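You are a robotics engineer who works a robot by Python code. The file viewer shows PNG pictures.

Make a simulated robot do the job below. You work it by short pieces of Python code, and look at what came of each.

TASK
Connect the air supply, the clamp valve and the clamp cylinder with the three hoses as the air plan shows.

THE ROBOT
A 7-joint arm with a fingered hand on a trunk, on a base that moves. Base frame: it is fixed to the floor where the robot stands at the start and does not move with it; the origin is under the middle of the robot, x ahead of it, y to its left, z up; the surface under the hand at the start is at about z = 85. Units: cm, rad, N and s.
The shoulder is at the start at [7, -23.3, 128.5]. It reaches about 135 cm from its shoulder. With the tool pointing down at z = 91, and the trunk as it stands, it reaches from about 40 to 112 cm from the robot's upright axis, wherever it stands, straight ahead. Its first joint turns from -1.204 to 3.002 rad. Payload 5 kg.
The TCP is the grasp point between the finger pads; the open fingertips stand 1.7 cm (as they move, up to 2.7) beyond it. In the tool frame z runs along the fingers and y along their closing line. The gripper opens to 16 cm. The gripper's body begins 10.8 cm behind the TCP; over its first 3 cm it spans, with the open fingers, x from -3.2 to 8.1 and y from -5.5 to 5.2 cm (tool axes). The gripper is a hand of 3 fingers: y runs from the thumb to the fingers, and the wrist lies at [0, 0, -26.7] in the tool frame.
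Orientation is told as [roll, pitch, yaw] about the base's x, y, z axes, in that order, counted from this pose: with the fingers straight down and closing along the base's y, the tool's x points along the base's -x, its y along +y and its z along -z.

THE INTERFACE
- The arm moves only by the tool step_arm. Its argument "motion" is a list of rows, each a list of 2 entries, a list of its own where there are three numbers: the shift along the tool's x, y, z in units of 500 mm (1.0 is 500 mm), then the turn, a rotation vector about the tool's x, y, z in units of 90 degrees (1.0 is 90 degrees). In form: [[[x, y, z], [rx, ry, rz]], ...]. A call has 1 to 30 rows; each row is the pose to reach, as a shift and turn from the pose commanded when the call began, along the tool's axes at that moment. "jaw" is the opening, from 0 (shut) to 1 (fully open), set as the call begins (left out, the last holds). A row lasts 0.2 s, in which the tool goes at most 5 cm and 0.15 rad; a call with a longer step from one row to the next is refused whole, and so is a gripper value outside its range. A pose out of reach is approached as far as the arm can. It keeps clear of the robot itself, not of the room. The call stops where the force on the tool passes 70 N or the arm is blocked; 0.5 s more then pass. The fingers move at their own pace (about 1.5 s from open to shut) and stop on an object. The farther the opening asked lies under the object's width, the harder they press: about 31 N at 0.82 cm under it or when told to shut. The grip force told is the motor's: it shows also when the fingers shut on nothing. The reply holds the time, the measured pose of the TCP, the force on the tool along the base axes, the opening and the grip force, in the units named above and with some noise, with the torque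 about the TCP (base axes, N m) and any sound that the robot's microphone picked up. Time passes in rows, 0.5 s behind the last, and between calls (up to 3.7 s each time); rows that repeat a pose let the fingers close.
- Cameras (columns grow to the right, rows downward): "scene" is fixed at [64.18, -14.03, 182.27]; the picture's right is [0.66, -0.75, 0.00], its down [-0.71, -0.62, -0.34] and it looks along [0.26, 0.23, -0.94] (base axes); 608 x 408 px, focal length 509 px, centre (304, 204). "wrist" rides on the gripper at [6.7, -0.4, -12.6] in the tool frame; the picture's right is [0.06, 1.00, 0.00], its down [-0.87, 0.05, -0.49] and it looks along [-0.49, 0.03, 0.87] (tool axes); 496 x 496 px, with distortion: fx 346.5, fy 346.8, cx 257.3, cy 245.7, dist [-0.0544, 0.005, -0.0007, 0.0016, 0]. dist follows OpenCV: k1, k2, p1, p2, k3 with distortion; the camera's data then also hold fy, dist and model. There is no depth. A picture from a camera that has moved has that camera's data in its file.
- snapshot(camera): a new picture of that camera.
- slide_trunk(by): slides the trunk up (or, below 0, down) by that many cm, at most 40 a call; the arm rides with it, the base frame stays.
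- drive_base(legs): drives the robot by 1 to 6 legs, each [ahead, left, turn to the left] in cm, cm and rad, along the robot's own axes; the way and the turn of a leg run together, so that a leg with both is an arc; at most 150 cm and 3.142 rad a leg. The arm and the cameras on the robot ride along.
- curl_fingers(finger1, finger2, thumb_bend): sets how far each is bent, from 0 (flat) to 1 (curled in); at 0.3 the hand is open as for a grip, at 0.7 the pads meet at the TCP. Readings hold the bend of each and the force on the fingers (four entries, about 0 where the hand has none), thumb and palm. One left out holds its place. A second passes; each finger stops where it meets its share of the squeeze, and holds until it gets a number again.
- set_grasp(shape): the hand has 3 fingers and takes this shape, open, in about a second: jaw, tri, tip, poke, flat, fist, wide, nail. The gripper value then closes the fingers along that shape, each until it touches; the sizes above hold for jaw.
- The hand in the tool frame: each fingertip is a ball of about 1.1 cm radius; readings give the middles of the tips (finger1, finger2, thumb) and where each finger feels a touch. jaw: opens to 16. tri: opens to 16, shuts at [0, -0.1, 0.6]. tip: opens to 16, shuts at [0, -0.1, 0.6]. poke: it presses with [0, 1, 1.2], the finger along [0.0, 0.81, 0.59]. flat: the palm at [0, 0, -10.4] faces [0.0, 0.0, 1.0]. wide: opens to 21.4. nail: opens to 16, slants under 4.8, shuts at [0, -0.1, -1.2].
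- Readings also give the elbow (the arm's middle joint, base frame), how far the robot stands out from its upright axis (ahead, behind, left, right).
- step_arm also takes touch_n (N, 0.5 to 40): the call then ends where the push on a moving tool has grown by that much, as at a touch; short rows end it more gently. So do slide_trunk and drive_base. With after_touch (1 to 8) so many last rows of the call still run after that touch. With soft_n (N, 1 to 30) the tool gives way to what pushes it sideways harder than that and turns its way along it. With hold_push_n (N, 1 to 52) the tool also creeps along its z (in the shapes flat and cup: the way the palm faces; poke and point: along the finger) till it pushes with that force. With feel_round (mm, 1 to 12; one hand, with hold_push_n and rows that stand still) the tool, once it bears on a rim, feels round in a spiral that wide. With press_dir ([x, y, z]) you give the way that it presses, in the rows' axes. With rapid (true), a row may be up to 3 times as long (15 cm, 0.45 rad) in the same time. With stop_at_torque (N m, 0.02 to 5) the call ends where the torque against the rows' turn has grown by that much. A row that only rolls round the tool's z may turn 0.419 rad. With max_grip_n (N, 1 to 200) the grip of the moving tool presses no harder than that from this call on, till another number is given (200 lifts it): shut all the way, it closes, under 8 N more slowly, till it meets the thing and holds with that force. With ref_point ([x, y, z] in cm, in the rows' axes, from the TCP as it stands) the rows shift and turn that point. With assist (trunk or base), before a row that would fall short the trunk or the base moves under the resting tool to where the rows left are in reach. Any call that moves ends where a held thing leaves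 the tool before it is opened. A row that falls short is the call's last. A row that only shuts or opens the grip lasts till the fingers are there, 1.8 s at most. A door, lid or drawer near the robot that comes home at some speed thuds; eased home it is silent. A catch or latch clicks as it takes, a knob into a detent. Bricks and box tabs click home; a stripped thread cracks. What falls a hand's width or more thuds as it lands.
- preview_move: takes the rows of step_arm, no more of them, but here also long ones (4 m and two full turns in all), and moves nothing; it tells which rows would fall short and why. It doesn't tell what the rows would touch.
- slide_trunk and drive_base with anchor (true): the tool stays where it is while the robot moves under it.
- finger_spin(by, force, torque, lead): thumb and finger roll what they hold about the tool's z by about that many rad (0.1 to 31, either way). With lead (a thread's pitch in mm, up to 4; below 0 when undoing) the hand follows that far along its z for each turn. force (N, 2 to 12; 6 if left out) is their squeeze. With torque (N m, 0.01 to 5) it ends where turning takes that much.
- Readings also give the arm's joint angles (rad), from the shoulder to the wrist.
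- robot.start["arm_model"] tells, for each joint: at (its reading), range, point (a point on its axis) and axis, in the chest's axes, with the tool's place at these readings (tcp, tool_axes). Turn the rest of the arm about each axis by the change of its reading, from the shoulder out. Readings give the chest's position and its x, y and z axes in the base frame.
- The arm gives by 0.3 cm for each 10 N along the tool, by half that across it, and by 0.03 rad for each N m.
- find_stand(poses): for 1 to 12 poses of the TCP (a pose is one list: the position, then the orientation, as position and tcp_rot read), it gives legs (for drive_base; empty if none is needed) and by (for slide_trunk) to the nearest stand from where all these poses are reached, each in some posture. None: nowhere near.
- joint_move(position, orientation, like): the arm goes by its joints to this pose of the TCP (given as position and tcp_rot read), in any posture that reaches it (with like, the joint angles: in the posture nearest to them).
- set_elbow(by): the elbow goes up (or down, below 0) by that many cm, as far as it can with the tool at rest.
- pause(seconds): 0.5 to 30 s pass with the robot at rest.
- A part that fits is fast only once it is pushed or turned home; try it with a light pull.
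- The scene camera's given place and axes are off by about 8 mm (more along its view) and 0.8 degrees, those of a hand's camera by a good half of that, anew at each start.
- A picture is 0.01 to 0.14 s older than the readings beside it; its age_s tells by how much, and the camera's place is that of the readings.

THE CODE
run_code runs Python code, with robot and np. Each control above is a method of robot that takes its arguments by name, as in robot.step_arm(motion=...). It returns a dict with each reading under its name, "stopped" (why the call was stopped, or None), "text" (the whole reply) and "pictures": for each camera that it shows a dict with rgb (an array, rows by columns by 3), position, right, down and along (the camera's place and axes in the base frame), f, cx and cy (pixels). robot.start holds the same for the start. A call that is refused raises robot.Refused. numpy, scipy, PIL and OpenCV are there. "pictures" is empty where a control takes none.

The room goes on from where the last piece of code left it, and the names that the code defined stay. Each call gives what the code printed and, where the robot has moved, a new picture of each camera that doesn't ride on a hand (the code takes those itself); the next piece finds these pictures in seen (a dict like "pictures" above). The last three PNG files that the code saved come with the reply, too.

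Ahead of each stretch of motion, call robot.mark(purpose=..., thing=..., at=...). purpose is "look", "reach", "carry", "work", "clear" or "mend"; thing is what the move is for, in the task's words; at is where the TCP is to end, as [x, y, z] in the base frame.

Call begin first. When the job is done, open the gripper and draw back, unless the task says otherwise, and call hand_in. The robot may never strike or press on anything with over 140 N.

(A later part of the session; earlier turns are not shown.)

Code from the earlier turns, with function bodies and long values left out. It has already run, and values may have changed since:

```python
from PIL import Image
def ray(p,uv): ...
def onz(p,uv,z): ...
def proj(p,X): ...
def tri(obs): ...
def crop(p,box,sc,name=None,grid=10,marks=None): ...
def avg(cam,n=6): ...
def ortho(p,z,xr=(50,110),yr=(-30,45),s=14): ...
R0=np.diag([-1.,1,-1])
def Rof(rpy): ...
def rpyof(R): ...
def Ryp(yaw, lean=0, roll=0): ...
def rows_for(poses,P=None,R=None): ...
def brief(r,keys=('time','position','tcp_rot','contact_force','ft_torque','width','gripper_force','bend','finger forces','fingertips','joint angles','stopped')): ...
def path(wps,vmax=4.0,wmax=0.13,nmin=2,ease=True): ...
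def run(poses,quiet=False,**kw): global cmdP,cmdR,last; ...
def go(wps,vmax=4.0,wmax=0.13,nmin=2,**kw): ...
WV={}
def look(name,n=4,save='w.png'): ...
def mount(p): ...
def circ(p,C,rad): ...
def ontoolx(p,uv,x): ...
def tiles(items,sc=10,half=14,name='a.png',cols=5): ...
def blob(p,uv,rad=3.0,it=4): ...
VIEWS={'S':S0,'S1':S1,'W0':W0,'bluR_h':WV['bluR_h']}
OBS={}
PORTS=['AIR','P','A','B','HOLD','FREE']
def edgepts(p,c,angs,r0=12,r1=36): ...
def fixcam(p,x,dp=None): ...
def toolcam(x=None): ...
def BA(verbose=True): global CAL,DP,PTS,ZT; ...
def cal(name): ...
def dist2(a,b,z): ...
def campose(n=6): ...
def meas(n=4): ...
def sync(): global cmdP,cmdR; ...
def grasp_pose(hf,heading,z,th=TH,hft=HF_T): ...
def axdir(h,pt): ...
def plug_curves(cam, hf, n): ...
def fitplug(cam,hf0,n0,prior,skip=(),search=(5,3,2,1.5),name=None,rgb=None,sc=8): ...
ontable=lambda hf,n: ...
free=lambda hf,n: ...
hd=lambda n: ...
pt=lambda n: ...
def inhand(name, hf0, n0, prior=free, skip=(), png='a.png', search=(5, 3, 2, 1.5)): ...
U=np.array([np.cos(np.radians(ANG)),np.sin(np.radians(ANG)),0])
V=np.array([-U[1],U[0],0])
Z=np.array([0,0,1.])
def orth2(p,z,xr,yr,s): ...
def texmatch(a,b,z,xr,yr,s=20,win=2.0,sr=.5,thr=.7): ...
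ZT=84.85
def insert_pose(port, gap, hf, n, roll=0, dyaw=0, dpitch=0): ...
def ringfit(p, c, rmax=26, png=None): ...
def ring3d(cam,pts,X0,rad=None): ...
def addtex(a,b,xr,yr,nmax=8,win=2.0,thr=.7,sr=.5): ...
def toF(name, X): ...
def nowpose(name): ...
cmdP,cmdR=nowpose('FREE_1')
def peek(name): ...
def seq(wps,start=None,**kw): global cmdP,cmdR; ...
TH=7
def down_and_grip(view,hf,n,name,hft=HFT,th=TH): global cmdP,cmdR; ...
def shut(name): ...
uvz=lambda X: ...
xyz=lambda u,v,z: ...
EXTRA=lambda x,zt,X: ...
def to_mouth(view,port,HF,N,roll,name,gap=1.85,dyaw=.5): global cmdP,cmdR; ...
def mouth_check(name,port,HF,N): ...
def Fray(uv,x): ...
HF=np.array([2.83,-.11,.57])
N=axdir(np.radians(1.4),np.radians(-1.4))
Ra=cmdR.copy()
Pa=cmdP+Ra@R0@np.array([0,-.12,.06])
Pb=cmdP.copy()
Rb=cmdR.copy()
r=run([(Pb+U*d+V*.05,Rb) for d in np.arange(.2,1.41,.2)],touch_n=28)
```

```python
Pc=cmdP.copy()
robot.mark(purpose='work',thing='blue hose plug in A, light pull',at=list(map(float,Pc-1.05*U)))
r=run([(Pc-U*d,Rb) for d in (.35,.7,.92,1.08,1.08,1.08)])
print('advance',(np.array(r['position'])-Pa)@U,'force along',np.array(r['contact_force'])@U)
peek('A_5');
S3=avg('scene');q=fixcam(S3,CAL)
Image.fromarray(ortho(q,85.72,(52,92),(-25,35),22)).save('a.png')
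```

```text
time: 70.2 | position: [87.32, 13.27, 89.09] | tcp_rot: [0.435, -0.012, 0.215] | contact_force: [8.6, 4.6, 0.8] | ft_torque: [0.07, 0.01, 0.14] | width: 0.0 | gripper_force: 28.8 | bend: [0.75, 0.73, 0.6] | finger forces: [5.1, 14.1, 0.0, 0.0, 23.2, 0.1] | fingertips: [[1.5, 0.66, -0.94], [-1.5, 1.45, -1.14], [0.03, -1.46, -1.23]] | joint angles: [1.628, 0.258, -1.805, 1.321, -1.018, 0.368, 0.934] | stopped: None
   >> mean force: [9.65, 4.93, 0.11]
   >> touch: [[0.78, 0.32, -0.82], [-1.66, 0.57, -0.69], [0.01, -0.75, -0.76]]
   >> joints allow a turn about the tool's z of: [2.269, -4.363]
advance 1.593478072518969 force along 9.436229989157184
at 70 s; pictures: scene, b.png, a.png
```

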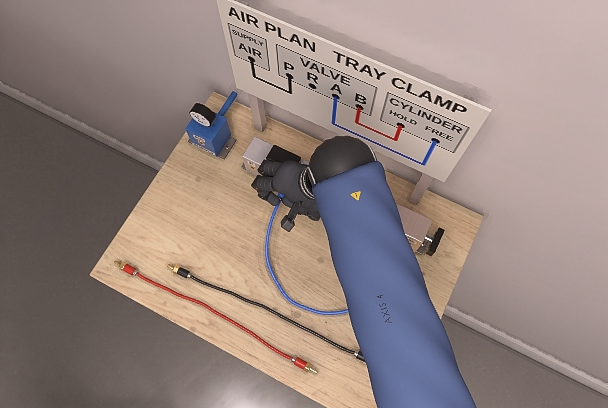

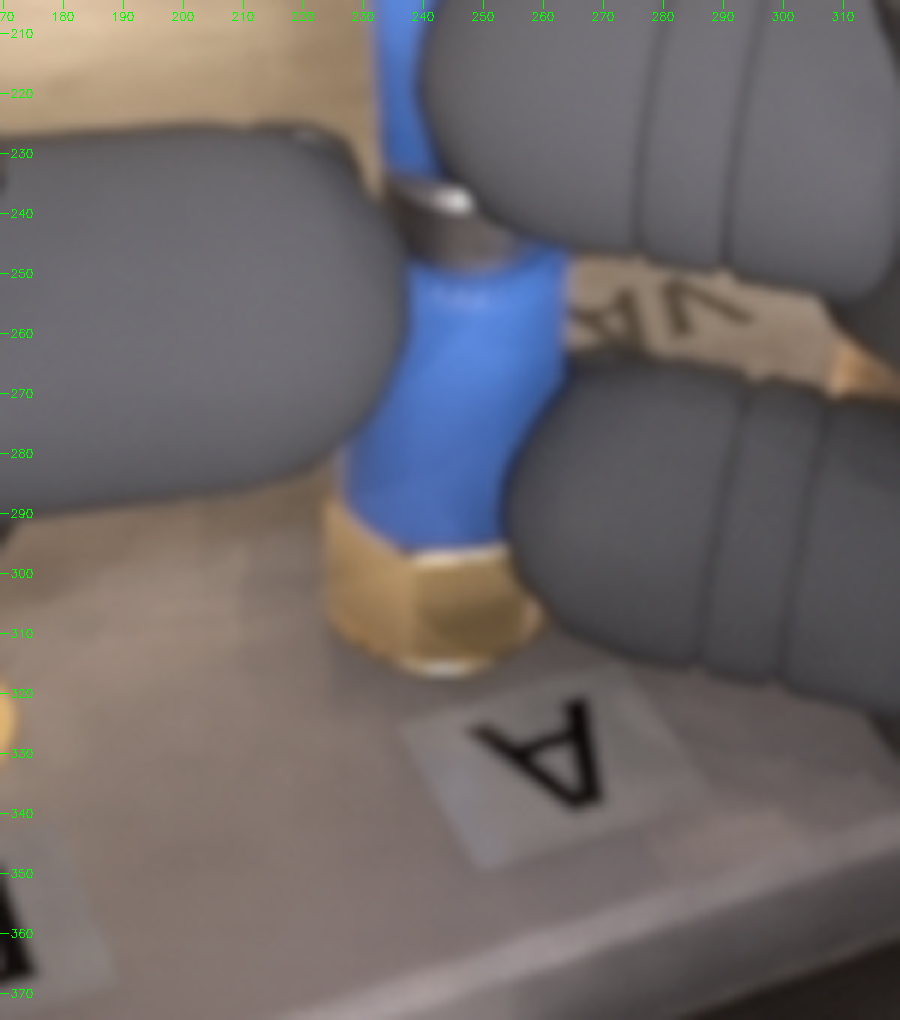

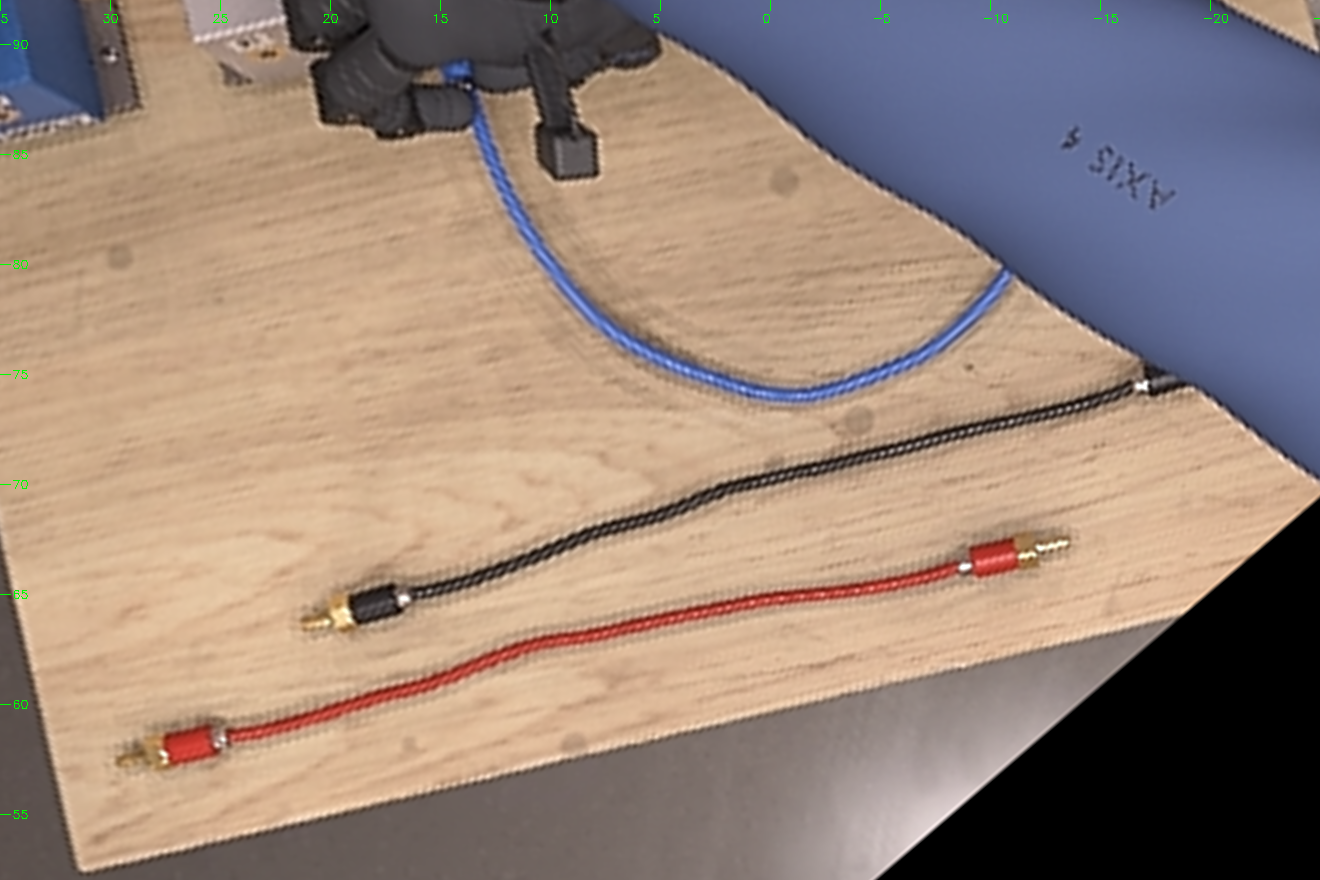

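```python
def release(thing,jaw=2.8,relax=.28):
    P1=cmdP+U*relax;up=-cmdR[:,2]
    robot.mark(purpose='clear',thing=thing,at=list(map(float,P1-U*1.2+up*4)))
    r=run([(P1,cmdR),(P1,cmdR),(P1-U*.1+up*.4,cmdR),(P1-U*.4+up*1.8,cmdR),(P1-U*1.2+up*4,cmdR)],jaw=jaw/16,quiet=True);print(r['position'],r['width'],r['contact_force'],r['stopped'])
def hoverfit(name,hf0,h0,skip=()):
    p=look(name);q=cal(p)
    hf,n,e,k=fitplug(q,np.array([hf0[0],hf0[1],ZT+.76]),axdir(np.radians(h0),0),ontable,name='a.png',search=(10,6,3,2,1.5),skip=skip);print(hf,hd(n),pt(n),e,k,'F',toF(name,hf));return hf,n
hf0,n0,e,k=fitplug(cal('W0'),np.array([64.05,19.8,ZT+.76]),axdir(np.radians(104),0),ontable,search=(3,2,1.5));print(hf0,hd(n0),e,k)
HFT=(-2.66,-0.38)
Pg,Rg=grasp_pose(hf0,hd(n0),88.0,th=TH,hft=HFT);print(Pg)
release('blue hose plug in A',jaw=2.7)
robot.mark(purpose='reach',thing='black hose, left plug',at=list(map(float,Pg)))
pp=path([(np.array([79.,12,94.]),Ryp(38,0,15)),(Pg+[2.5,-1,4],Ryp(100)),(Pg,Rg)]);print(len(pp),robot.preview_move(motion=rows_for(pp))['text'])
r=run(pp)
hf,n=hoverfit('blkL_h',hf0,hd(n0))
```

```text
[64.24 19.69 85.71] 99.0 0.52 39
[64.6  17.03 88.  ]
[86.44, 11.26, 92.71] 2.5 [0.0, -0.5, 0.2] None
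14 every row is in reach
fingertips at the last pose, as now bent (base frame): [[62.7, 15.0, 89.3], [61.9, 17.9, 89.2], [67.1, 17.8, 89.4]]
time: 76.2 | position: [64.67, 17.03, 88.08] | tcp_rot: [0.007, 0.0, 1.843] | contact_force: [0.0, 1.4, 0.6] | ft_torque: [0.0, 0.0, 0.0] | width: 2.51 | gripper_force: 0.1 | bend: [0.68, 0.68, 0.53] | finger forces: [0.1, 0.0, 0.1, 0.0, 0.0, 0.0] | fingertips: [[1.53, 2.35, -1.21], [-1.52, 2.37, -1.12], [0.03, -2.6, -1.37]] | joint angles: [1.897, 0.012, -2.053, 1.792, -1.042, 0.22, -0.084] | stopped: None
   >> joints allow a turn about the tool's z of: [3.142, -3.142]
[63.97 19.77 85.71] 107.1 0.7 0.42 41 F [ 2.71 -0.11 -2.35]
at 76 s; pictures: scene, w.png, a.png
```

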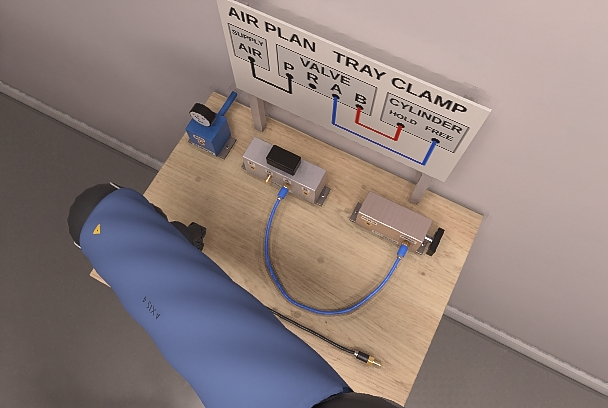

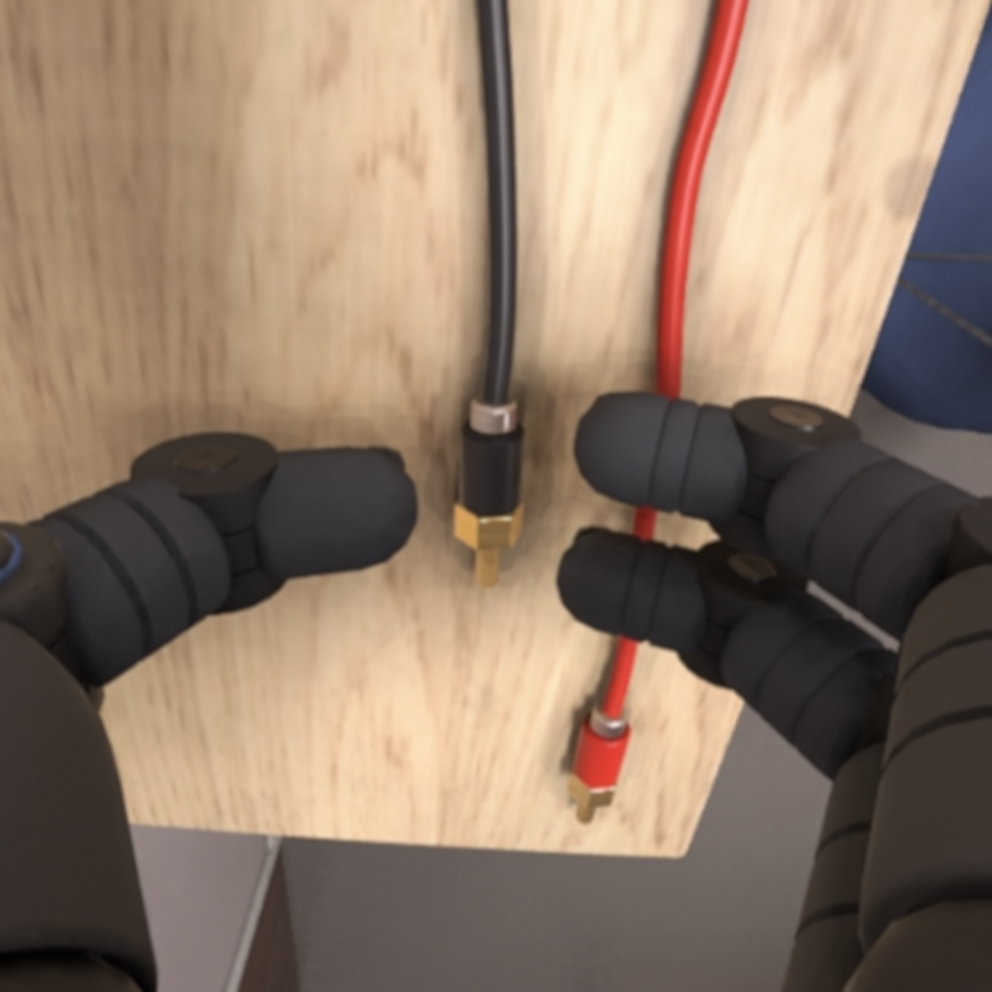

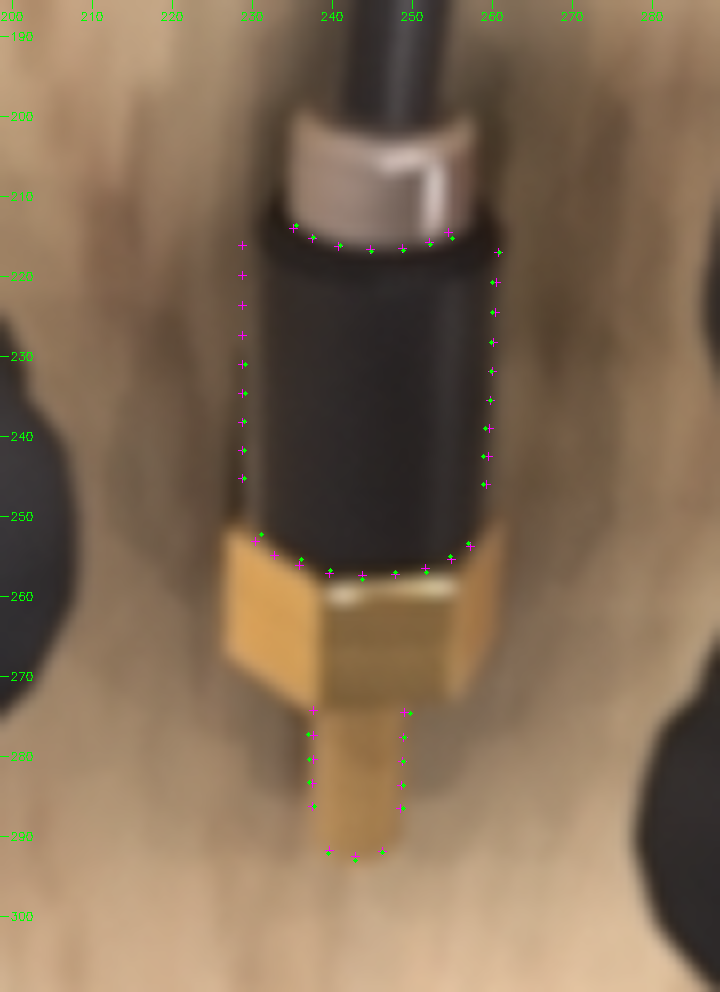

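```python
def down_and_grip(view,hf,n,name,hft=(-2.68,-.3),th=4):
    global cmdP,cmdR
    cmdP,cmdR=nowpose(view)
    P,R=grasp_pose(hf,hd(n),85.0,th=th,hft=hft)
    r=go([(P+[0,0,1.3],R),(P,R)],vmax=1.2,quiet=True);print(r['position'],r['contact_force'],r['finger forces'],r['stopped'])
    r=run([(cmdP,cmdR)]*4,hold_push_n=3,quiet=True);print(r['position'],r['contact_force'],r['finger forces'],[l for l in r['text'].split('\n') if l.startswith('touch')])
    look(name+'0')
    o=inhand(name+'0',[-hft[0],hft[1],.9],axdir(np.radians(-th),0),lambda hf,n:[(hf[2]-.9)/.05,n[2]/.02],search=(8,5,3,2,1.5));print('before',o[0],hd(o[1]),pt(o[1]),o[2:])
    if abs(o[0][0]+hft[0])>.13 or abs(o[0][1]-hft[1])>.4 or sum(r['finger forces'])<1: print('not closing');return o
    return shut(name)
robot.mark(purpose='reach',thing='black hose, left plug',at=[64.7,17.2,84.8])
o=down_and_grip('blkL_h',hf,n,'blkL_g')
```

```text
[64.82, 17.08, 84.94] [-0.4, 0.5, 0.5] [0.0, 0.1, 0.1, 0.0, 0.0, 0.0] None
[64.74, 17.1, 85.02] [-1.1, 0.2, 3.7] [0.8, 0.1, 0.1, 0.0, 0.6, 0.1] ['touch: [[1.97, 1.81, -0.05], -, [0.03, -2.61, -0.04]]']
before [ 2.72 -0.13  0.79] -4.5 1.0 (0.47, 45)
time: 80.7 | position: [64.71, 17.23, 84.91] | tcp_rot: [0.001, -0.006, 1.938] | contact_force: [-1.7, -1.1, 2.6] | ft_torque: [-0.03, 0.1, 0.04] | width: 0.6 | gripper_force: 31.4 | bend: [0.74, 0.73, 0.87] | finger forces: [2.5, 13.5, 0.1, 0.0, 23.4, 0.1] | fingertips: [[1.46, 1.06, -1.25], [-1.46, 1.38, -1.18], [0.01, -1.36, -1.51]] | joint angles: [1.862, 0.0, -2.084, 1.775, -1.012, 0.185, -0.187] | stopped: None
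   >> mean force: [-1.81, -0.58, 3.54]
   >> touch: [[0.78, 0.54, -1.11], [-1.38, 0.79, -0.91], [-0.07, -0.56, -1.05]]
   >> joints allow a turn about the tool's z of: [3.316, -2.967]
[ 3.01 -0.25  0.41] -6.5 -0.6 (0.33, 33)
at 81 s; pictures: scene, w.png, a.png
```

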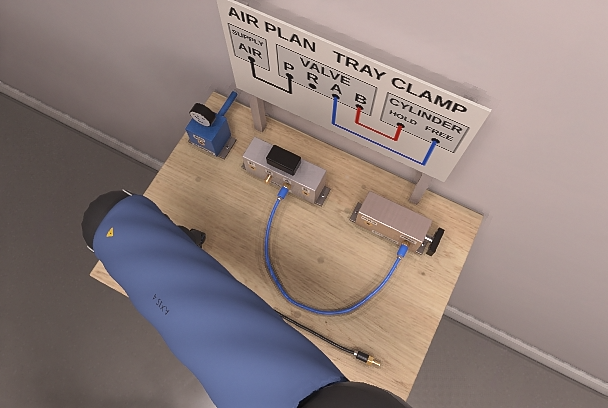

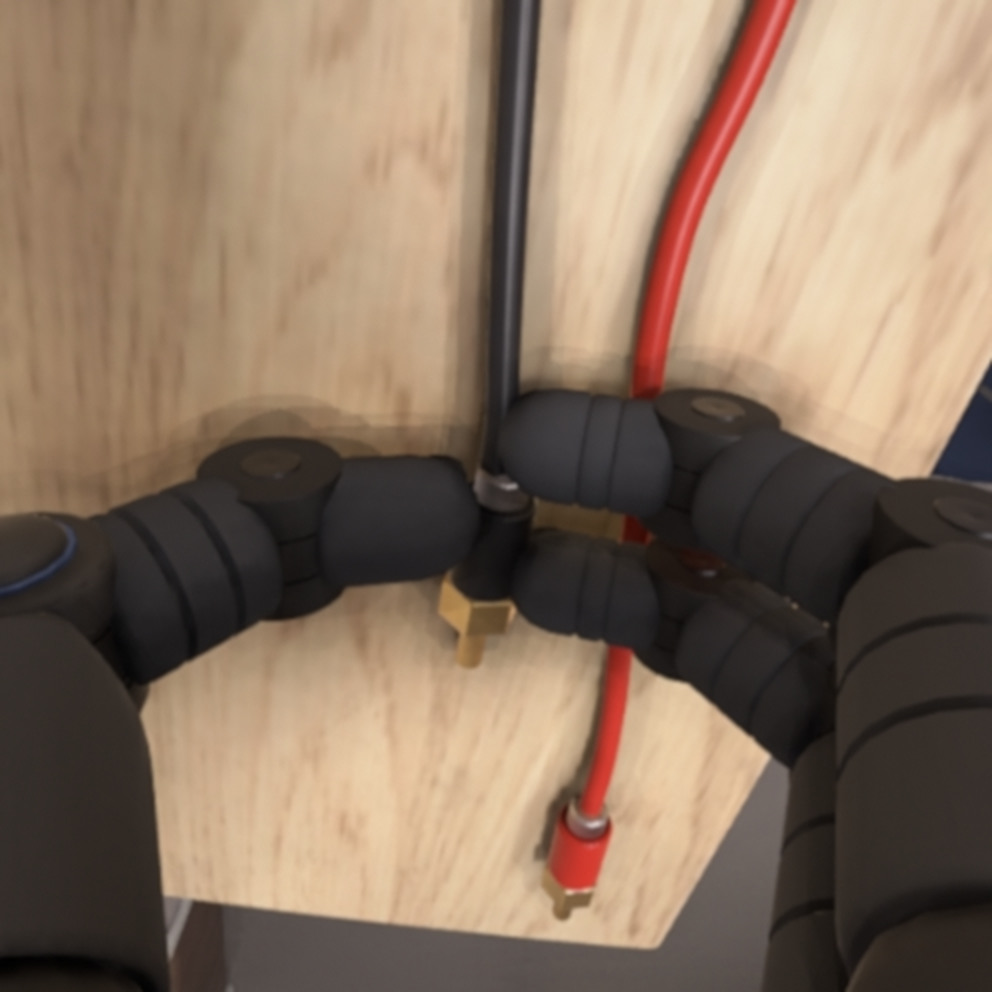

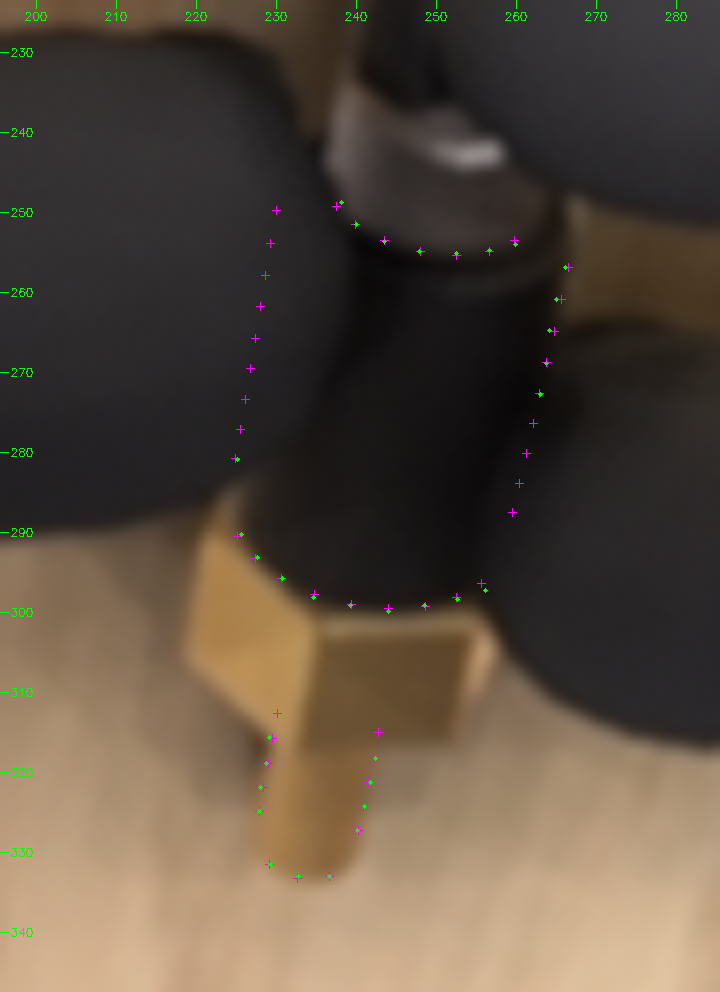

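```python
o=inhand('blkL_g',[2.72,-.25,.79],axdir(-.11,0),lambda hf,n:[(hf[2]-.79)/.02]);print(o[0],hd(o[1]),pt(o[1]),o[2:])
HF=np.array([2.75,-.25,.7]);N=axdir(np.radians(-6),np.radians(-2))
P,R=insert_pose(PTS['AIR'],3.4,HF,N,roll=0);pu=uvz(P);print(pu,uvz(cmdP))
wps=[(cmdP+xyz(.1,.6,2.2),Ryp(110)),(xyz(72,9.5,88.7),Ryp(78)),(xyz(80.5,12.6,88.7),Ryp(32)),(P,R)]
pp=path(wps,2.6,.12);pv=robot.preview_move(motion=rows_for(pp))['text'];print(len(pp),pv)
if pv.startswith('every'):
    robot.mark(purpose='carry',thing='black hose plug to supply port AIR',at=list(map(float,P)))
    r=run(pp)
    p=look('AIR_1')
    o=inhand('AIR_1',HF,N,search=(8,5,3,2,1.5));print(o[0],hd(o[1]),pt(o[1]),o[2:])
    print(proj(cal(p),PTS['AIR']))
```

```text
[ 2.69 -0.26  0.78] -5.9 -2.7 (0.44, 33)
[85.   12.18 88.63] [66.94  1.65 84.91]
15 every row is in reach
fingertips at the last pose, as now bent (base frame): [[77.9, 32.1, 89.9], [80.7, 33.4, 89.9], [80.2, 30.3, 90.2]]
time: 84.6 | position: [79.68, 31.65, 88.65] | tcp_rot: [-0.006, -0.04, 0.346] | contact_force: [-0.3, -0.8, 0.0] | ft_torque: [-0.02, 0.02, -0.01] | width: 0.51 | gripper_force: 30.9 | bend: [0.75, 0.73, 0.87] | finger forces: [2.4, 13.6, 0.0, 0.1, 24.8, 0.1] | fingertips: [[1.52, 1.0, -1.19], [-1.46, 1.38, -1.18], [0.01, -1.36, -1.51]] | joint angles: [1.714, -0.234, -1.901, 1.115, -1.285, 0.241, 1.025] | stopped: None
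   >> touch: [[0.88, 0.58, -1.14], [-1.37, 0.68, -0.92], [-0.11, -0.56, -1.04]]
   >> joints allow a turn about the tool's z of: [2.094, -4.363]
[ 3.14 -0.25  0.24] -6.4 -0.5 (0.39, 27)
[229.92 357.64]
at 85 s; pictures: scene, w.png, a.png
```

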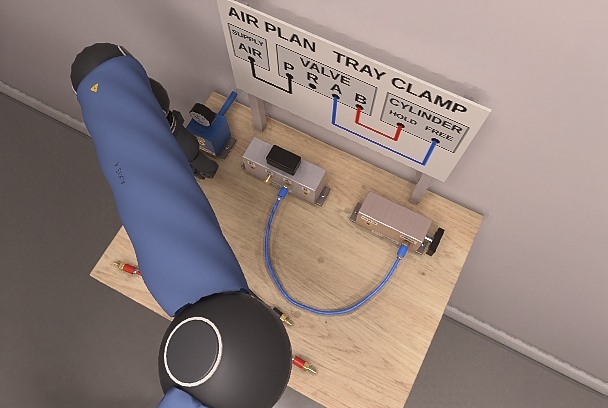

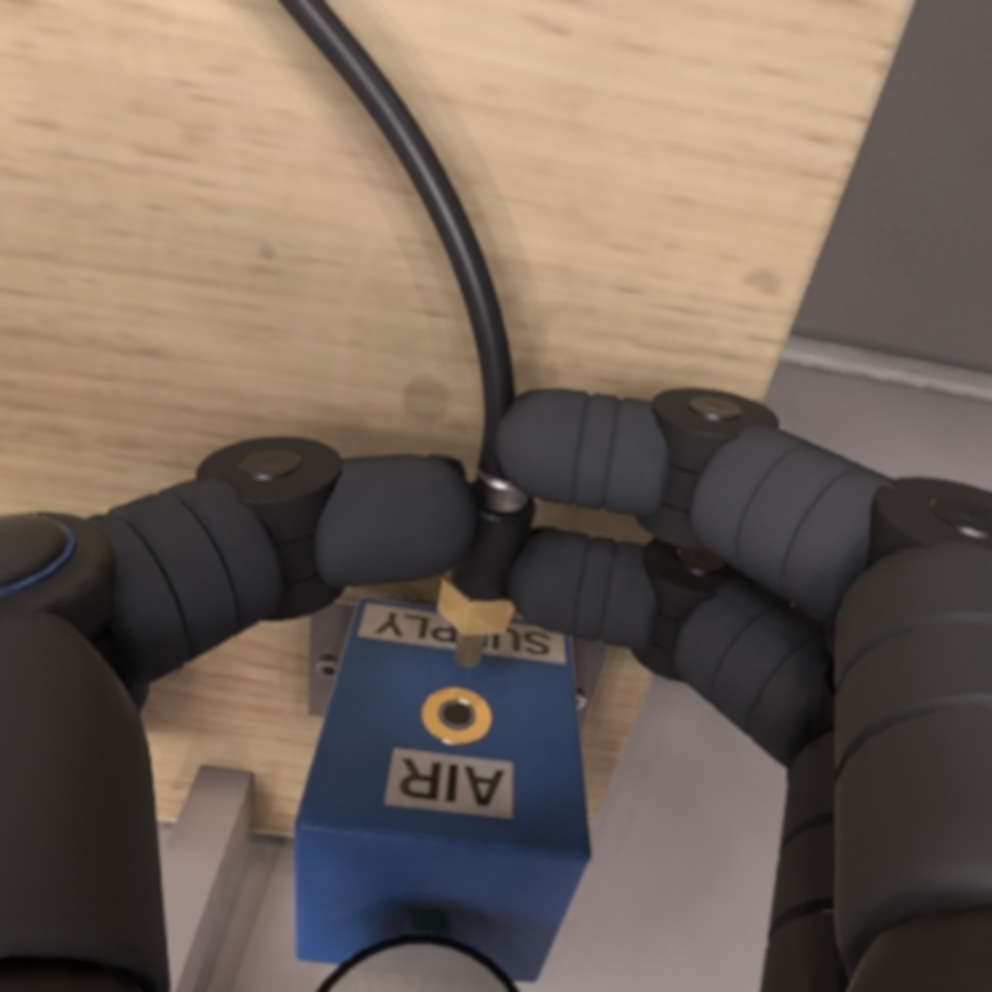

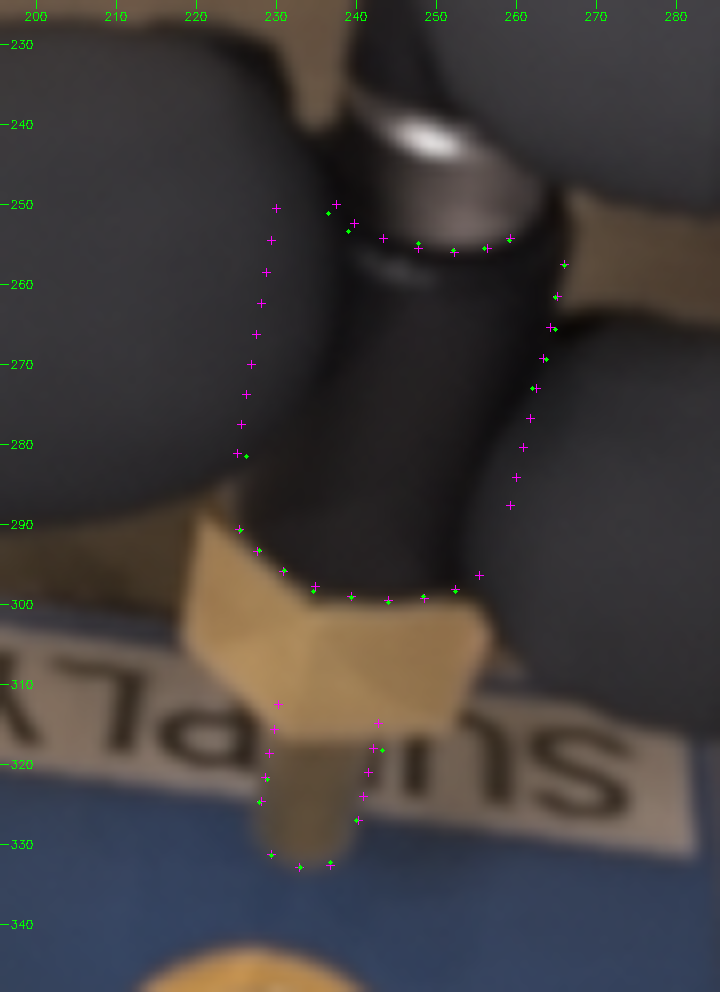

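```python
VIEWS['AIR_1']=WV['AIR_1'];OBS['AIR']['AIR_1']=blob(WV['AIR_1'],(228,357),7);OBS['knot1']['AIR_1']=blob(WV['AIR_1'],(212,199),12)
print(OBS['AIR'],OBS['knot1'])
BA(False);print(DP['AIR_1'])
h,pts=ringfit(WV['AIR_1'],OBS['AIR']['AIR_1']);print(ring3d(cal('AIR_1'),pts,PTS['AIR']))
o=inhand('AIR_1',[2.67,-.26,.8],axdir(-.105,-.085),lambda hf,n:[(hf[2]-.8)/.005],skip=('slL',),search=(3,2,1.5));print(o[0],hd(o[1]),pt(o[1]),o[2:],'tip',o[0]+1.5*o[1])
pF=toF('AIR_1',PTS['AIR']);uF=toF('AIR_1',PTS['AIR']+U)-pF;print('port in F',pF,hd(uF),pt(uF))
```

```text
{'S': (200.47, 142.91), 'W0': (375.25, 277.34), 'AIR_1': (228.02, 356.72)} {'S': (197.5, 179.0), 'W0': (351.2, 224.8), 'A_1': (452.02, 182.1), 'AIR_1': (214.0, 224.09)}
wrist [ 0.27 -0.11  0.12] [0.01 0.47 0.33] scene [-0.17  0.06 -0.35] [ 0.07 -0.02  0.72] table 84.96 +- 0.05 rad 1.06 cost 97.5
AIR [85.79 33.07 89.36] [0.12 0.06 0.09]
P [88.74 21.44 89.4 ] [0.11 0.08 0.09]
A [90.54 13.65 89.41] [0.09 0.06 0.08]
B [91.44  9.73 89.41] [0.1  0.05 0.09]
HOLD [94.5  -3.48 89.4 ] [0.1  0.08 0.09]
FREE [ 96.31 -11.22  89.41] [0.07 0.04 0.08]
[-0.1  -0.    0.01  0.    0.    0.  ]
(array([85.79, 33.07, 89.32]), np.float64(0.8991033550146367), np.float64(0.0070136120022882276))
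[ 2.64 -0.32  0.8 ] -7.2 -3.5 (0.56, 26) tip [ 4.13 -0.51  0.71]
port in F [ 6.29 -0.66  0.48] -6.2 -2.2
at 85 s; pictures: a.png
```

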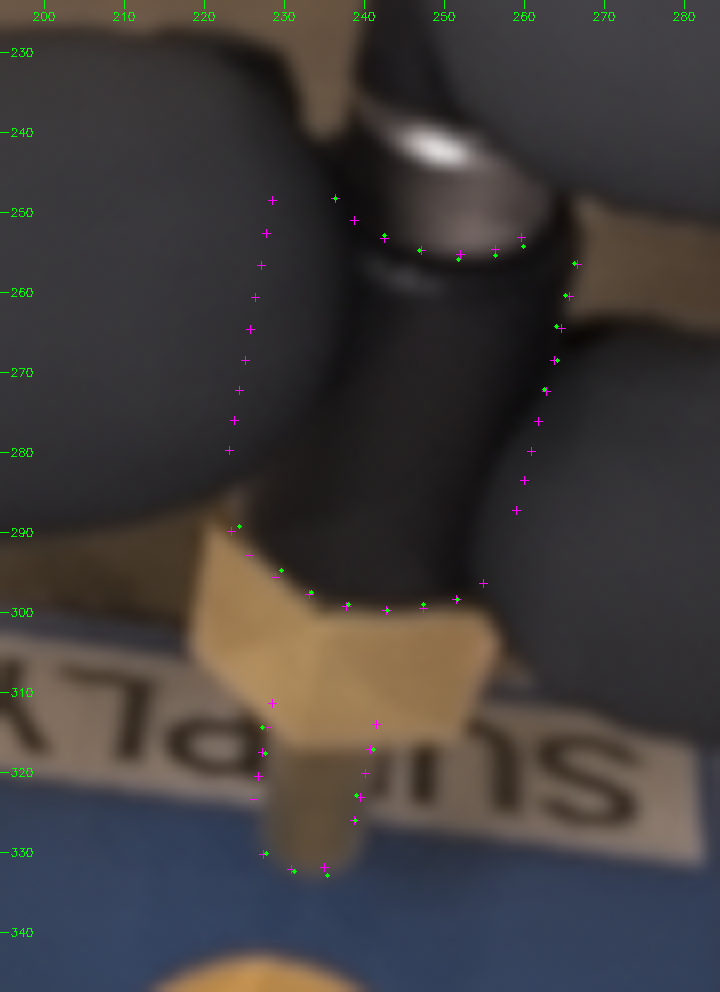

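```python
OBS['knot1']['AIR_1']=(212.7,198.5);OBS['knot1']['A_1']=(453,180.3)
tiles([(v,VIEWS[v],uv) for v,uv in OBS['knot1'].items()]+[(v,VIEWS[v],uv) for v,uv in OBS['AIR'].items()],half=20,sc=7,name='b.png',cols=4)
BA(False);print(DP['AIR_1'])
print(ring3d(cal('AIR_1'),pts,PTS['AIR']))
o=inhand('AIR_1',[2.67,-.26,.8],axdir(-.105,-.085),lambda hf,n:[(hf[2]-.8)/.005],search=(3,2,1.5));print(o[0],hd(o[1]),pt(o[1]),o[2:],'tip',o[0]+1.5*o[1])
pF=toF('AIR_1',PTS['AIR']);uF=toF('AIR_1',PTS['AIR']+U)-pF;print('port in F',pF,hd(uF),pt(uF));print([uvz(PTS[k]) for k in PORTS])
```

```text
wrist [ 0.27 -0.05  0.17] [ 0.25  0.48 -0.02] scene [-0.15  0.06 -0.22] [-0.   -0.08  0.41] table 84.97 +- 0.05 rad 1.063 cost 29.1
AIR [85.67 33.05 89.48] [0.1  0.06 0.08]
P [88.46 21.38 89.46] [0.1  0.07 0.09]
A [90.3  13.62 89.47] [0.08 0.06 0.08]
B [91.22  9.75 89.48] [0.09 0.05 0.08]
HOLD [94.36 -3.42 89.46] [0.1  0.07 0.09]
FREE [ 96.22 -11.17  89.45] [0.07 0.04 0.07]
[ 0.01  0.02 -0.    0.   -0.    0.  ]
(array([85.67, 33.05, 89.49]), np.float64(0.8819490075925236), np.float64(0.007420143682447422))
[ 2.64 -0.31  0.8 ] -6.7 -3.7 (0.44, 22) tip [ 4.13 -0.48  0.7 ]
port in F [ 6.06 -0.62  0.61] -6.2 -2.3
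[array([91.01, 12.14, 89.48]), array([91.01,  0.14, 89.46]), array([90.99, -7.84, 89.47]), array([ 90.98, -11.81,  89.48]), array([ 90.96, -25.35,  89.46]), array([ 90.95, -33.32,  89.45])]
at 85 s; pictures: b.png, a.png
```

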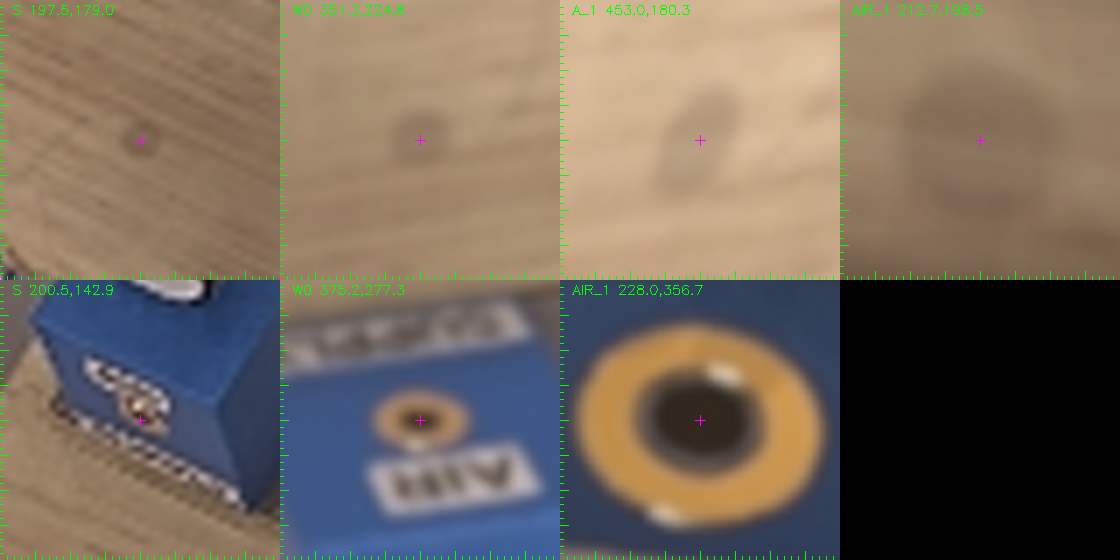

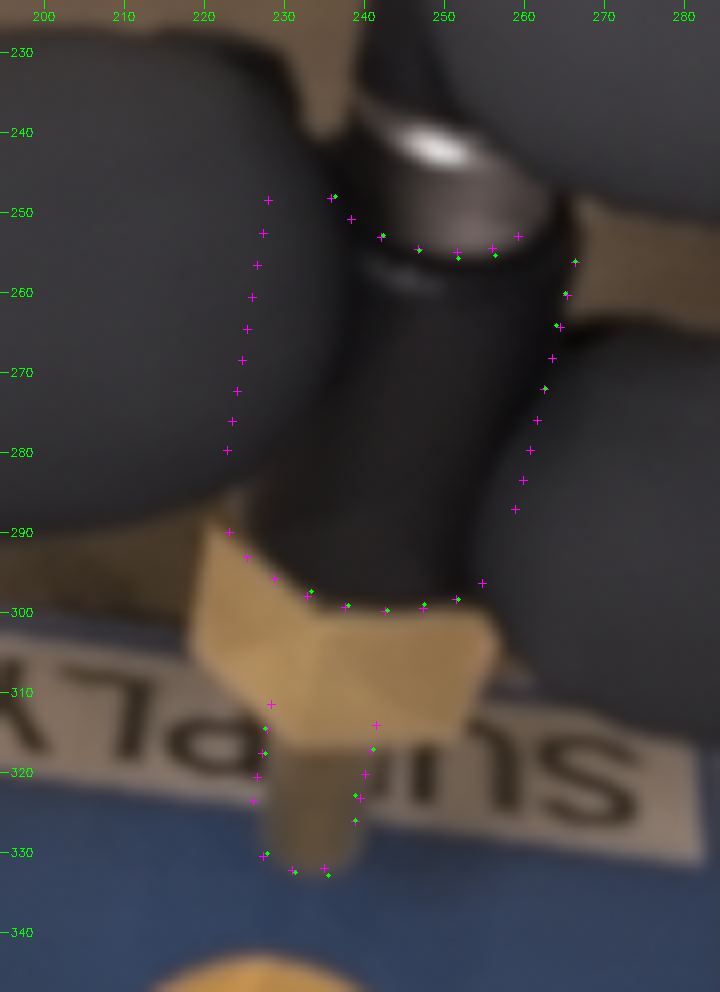

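```python
HF=np.array([2.66,-.27,.78]);N=axdir(np.radians(-6.3),np.radians(-4.3))
robot.mark(purpose='work',thing='black hose plug into supply port AIR',at=list(map(float,insert_pose(PTS['AIR'],0,HF,N,0)[0])))
o=to_mouth('AIR_1','AIR',HF,N,0,'AIR_2',dyaw=0)
```

```text
time: 86.2 | position: [81.31, 31.88, 88.53] | tcp_rot: [-0.01, -0.074, 0.345] | contact_force: [0.2, 0.6, -0.6] | ft_torque: [-0.03, 0.01, 0.0] | width: 0.51 | gripper_force: 31.2 | bend: [0.75, 0.73, 0.87] | finger forces: [2.4, 13.6, 0.0, 0.0, 25.1, 0.0] | fingertips: [[1.52, 1.0, -1.19], [-1.46, 1.38, -1.18], [0.01, -1.36, -1.51]] | joint angles: [1.712, -0.241, -1.922, 1.093, -1.253, 0.227, 1.018] | stopped: None
   >> touch: [[0.83, 0.63, -1.06], [-1.49, 0.67, -0.86], [-0.13, -0.63, -0.97]]
   >> joints allow a turn about the tool's z of: [2.094, -4.363]
plug [ 3.58 -0.27 -0.1 ] -7.4 6.7 (0.41, 28) tip [ 5.06 -0.46  0.07]
port by pose [ 4.51 -0.41  0.68]
at 86 s; pictures: scene, a.png, b.png
```

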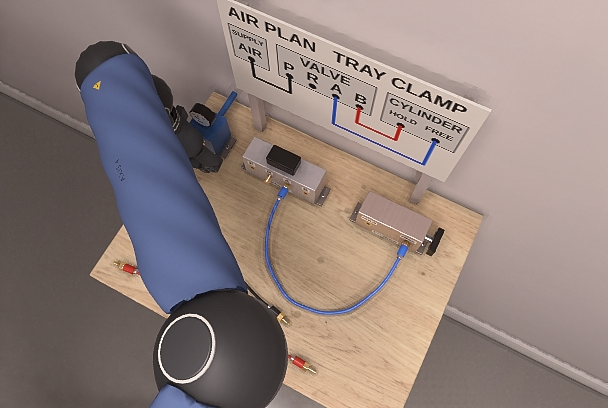

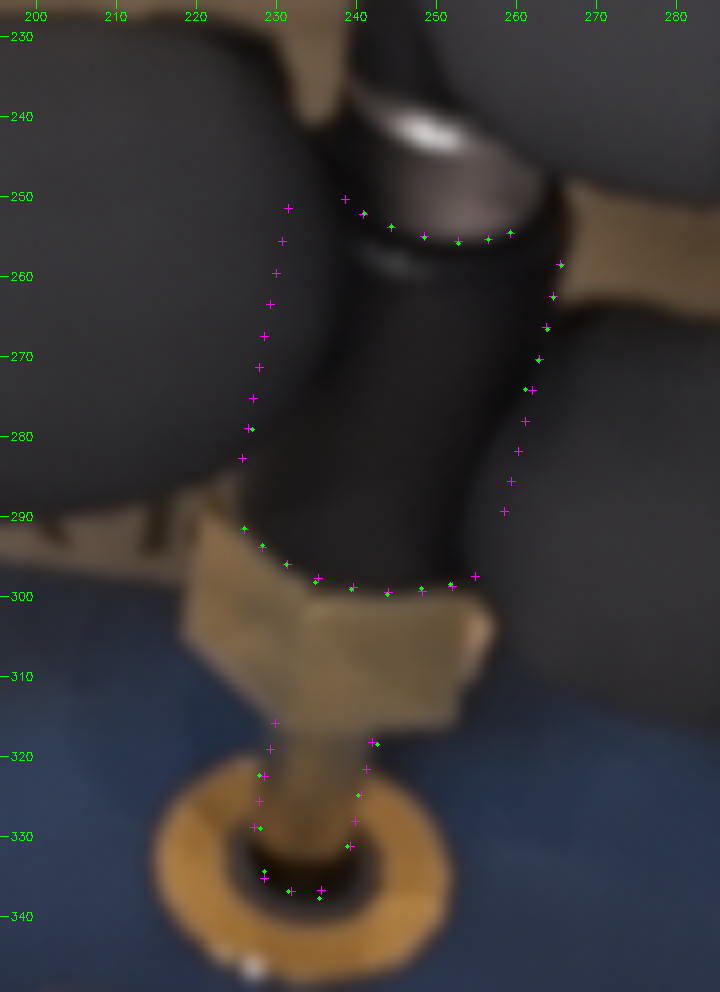

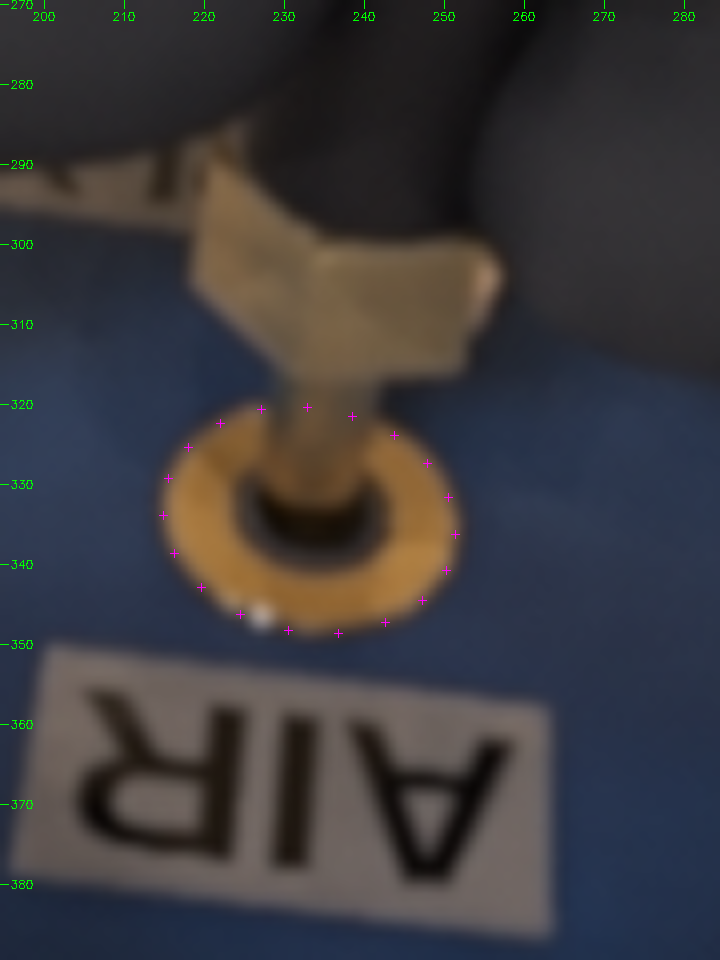

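```python
Ra=cmdR.copy();Pa=cmdP+Ra@R0@np.array([0,.02,0.])
r=run([(Pa+U*d,Ra) for d in np.arange(.2,1.41,.2)],touch_n=7)
print('advance',(np.array(r['position'])-Pa)@U)
peek('AIR_3');
```

```text
time: 87.8 | position: [82.35, 32.3, 88.47] | tcp_rot: [-0.01, -0.076, 0.345] | contact_force: [-6.0, -1.9, 0.5] | ft_torque: [-0.02, -0.07, -0.02] | width: 0.5 | gripper_force: 31.1 | bend: [0.74, 0.73, 0.87] | finger forces: [3.0, 14.0, 0.0, 0.0, 26.2, 0.0] | fingertips: [[1.52, 1.0, -1.19], [-1.46, 1.38, -1.18], [0.01, -1.36, -1.51]] | joint angles: [1.71, -0.258, -1.93, 1.044, -1.255, 0.241, 0.988] | stopped: None
   >> touch: [[0.81, 0.63, -0.96], [-1.32, 0.77, -0.97], [-0.21, -0.59, -1.05]]
   >> joints allow a turn about the tool's z of: [2.094, -4.363]
advance 1.0599703612661353
at 88 s; pictures: scene, b.png
```

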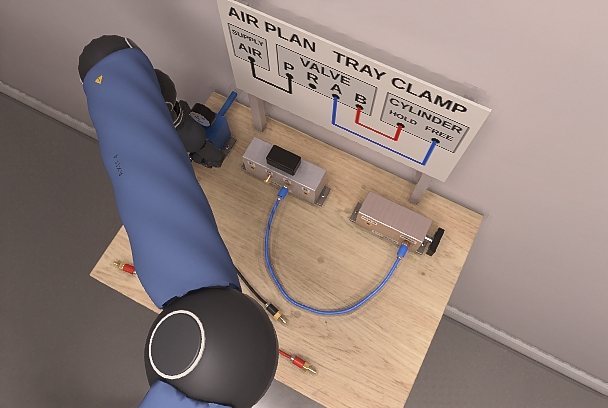

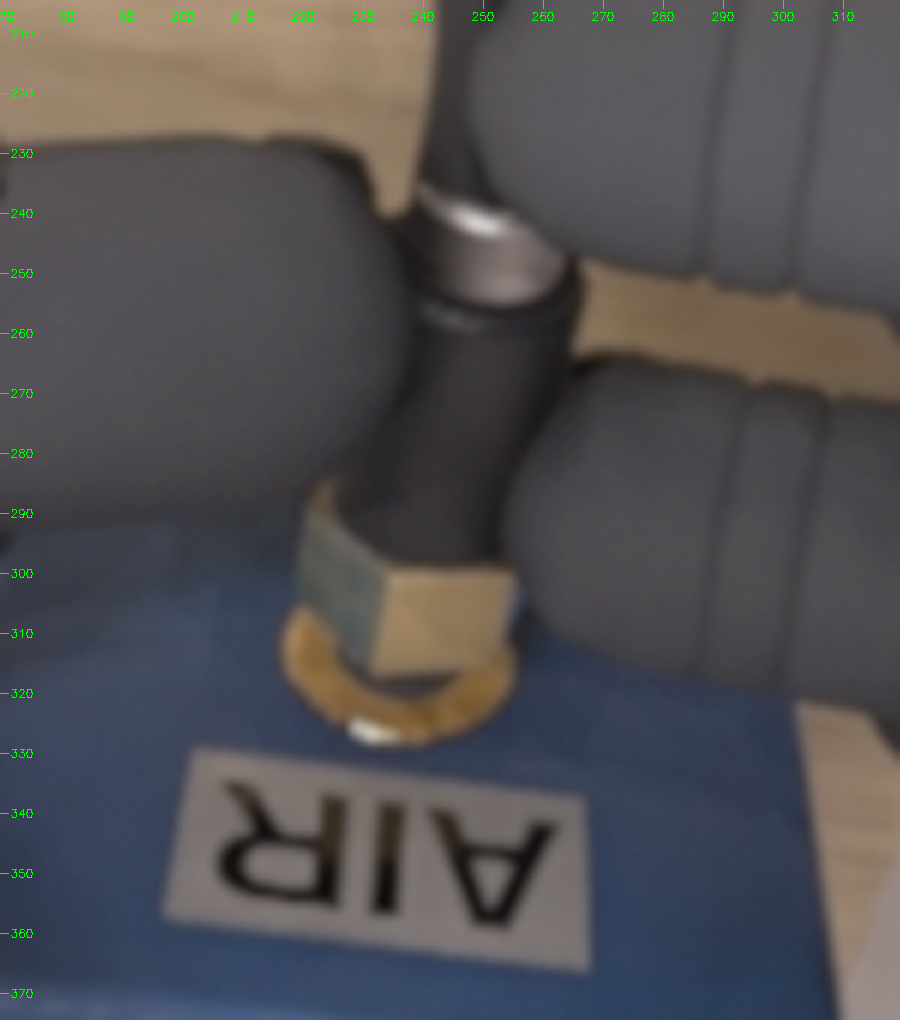

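```python
def press_and_pull(thing,name,dist,side=np.zeros(3)):
    Pb=cmdP.copy();Rb=cmdR.copy()
    k=int(np.ceil(dist/.2))
    r=run([(Pb+U*d+side,Rb) for d in np.linspace(dist/k,dist,k)],touch_n=30)
    f=np.array(r['contact_force'])@U;print('advance',(np.array(r['position'])-Pa)@U,'force along',f)
    p=look(name+'_in',save=None);g=dict(p);g['rgb']=(255*(p['rgb']/255.)**.75).astype(np.uint8);crop(g,(170,205,320,375),6,'a.png')
    if 'snap' not in r['text'] or r['stopped']: print('NO PULL YET');return
    back=-f/29+.29;Pc=cmdP.copy()
    robot.mark(purpose='work',thing=thing+', light pull',at=list(map(float,Pc-back*U)))
    r=run([(Pc-U*back*d,Rb) for d in (.33,.65,.87,1,1,1)])
    print('advance',(np.array(r['position'])-Pa)@U,'force along',np.array(r['contact_force'])@U)
    peek(name+'_pull')
press_and_pull('black hose plug in AIR','AIR',1.15)
```

```text
time: 89.2 | position: [83.16, 32.5, 88.59] | tcp_rot: [-0.007, -0.077, 0.347] | contact_force: [-22.6, -7.7, 3.5] | ft_torque: [0.12, -0.27, -0.05] | width: 0.54 | gripper_force: 31.1 | bend: [0.74, 0.73, 0.87] | finger forces: [6.7, 14.1, 0.1, 0.0, 29.4, 0.0] | fingertips: [[1.52, 1.0, -1.19], [-1.46, 1.38, -1.18], [0.01, -1.36, -1.51]] | joint angles: [1.705, -0.272, -1.939, 1.007, -1.253, 0.253, 0.963] | stopped: None
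   >> touch: [[0.8, 0.56, -1.11], [-1.39, 0.75, -0.95], [-0.17, -0.58, -0.99]]
   >> joints allow a turn about the tool's z of: [2.094, -4.363]
   >> heard: snap
advance 1.8942790695594371 force along -23.773089502677962
time: 90.5 | position: [82.99, 32.39, 88.63] | tcp_rot: [-0.008, -0.075, 0.346] | contact_force: [9.1, 3.8, 0.4] | ft_torque: [0.0, 0.07, 0.04] | width: 0.48 | gripper_force: 31.5 | bend: [0.75, 0.73, 0.87] | finger forces: [2.0, 15.3, 0.0, 0.0, 25.4, 0.0] | fingertips: [[1.52, 1.0, -1.19], [-1.46, 1.38, -1.18], [0.01, -1.36, -1.51]] | joint angles: [1.709, -0.262, -1.93, 1.031, -1.257, 0.243, 0.979] | stopped: None
   >> mean force: [8.32, 3.94, 0.89]
   >> touch: [[0.72, 0.63, -1.07], [-1.47, 0.72, -0.9], [-0.09, -0.57, -1.05]]
   >> joints allow a turn about the tool's z of: [2.094, -4.363]
advance 1.703297193067681 force along 9.735658658271296
at 91 s; pictures: scene, a.png, b.png
```

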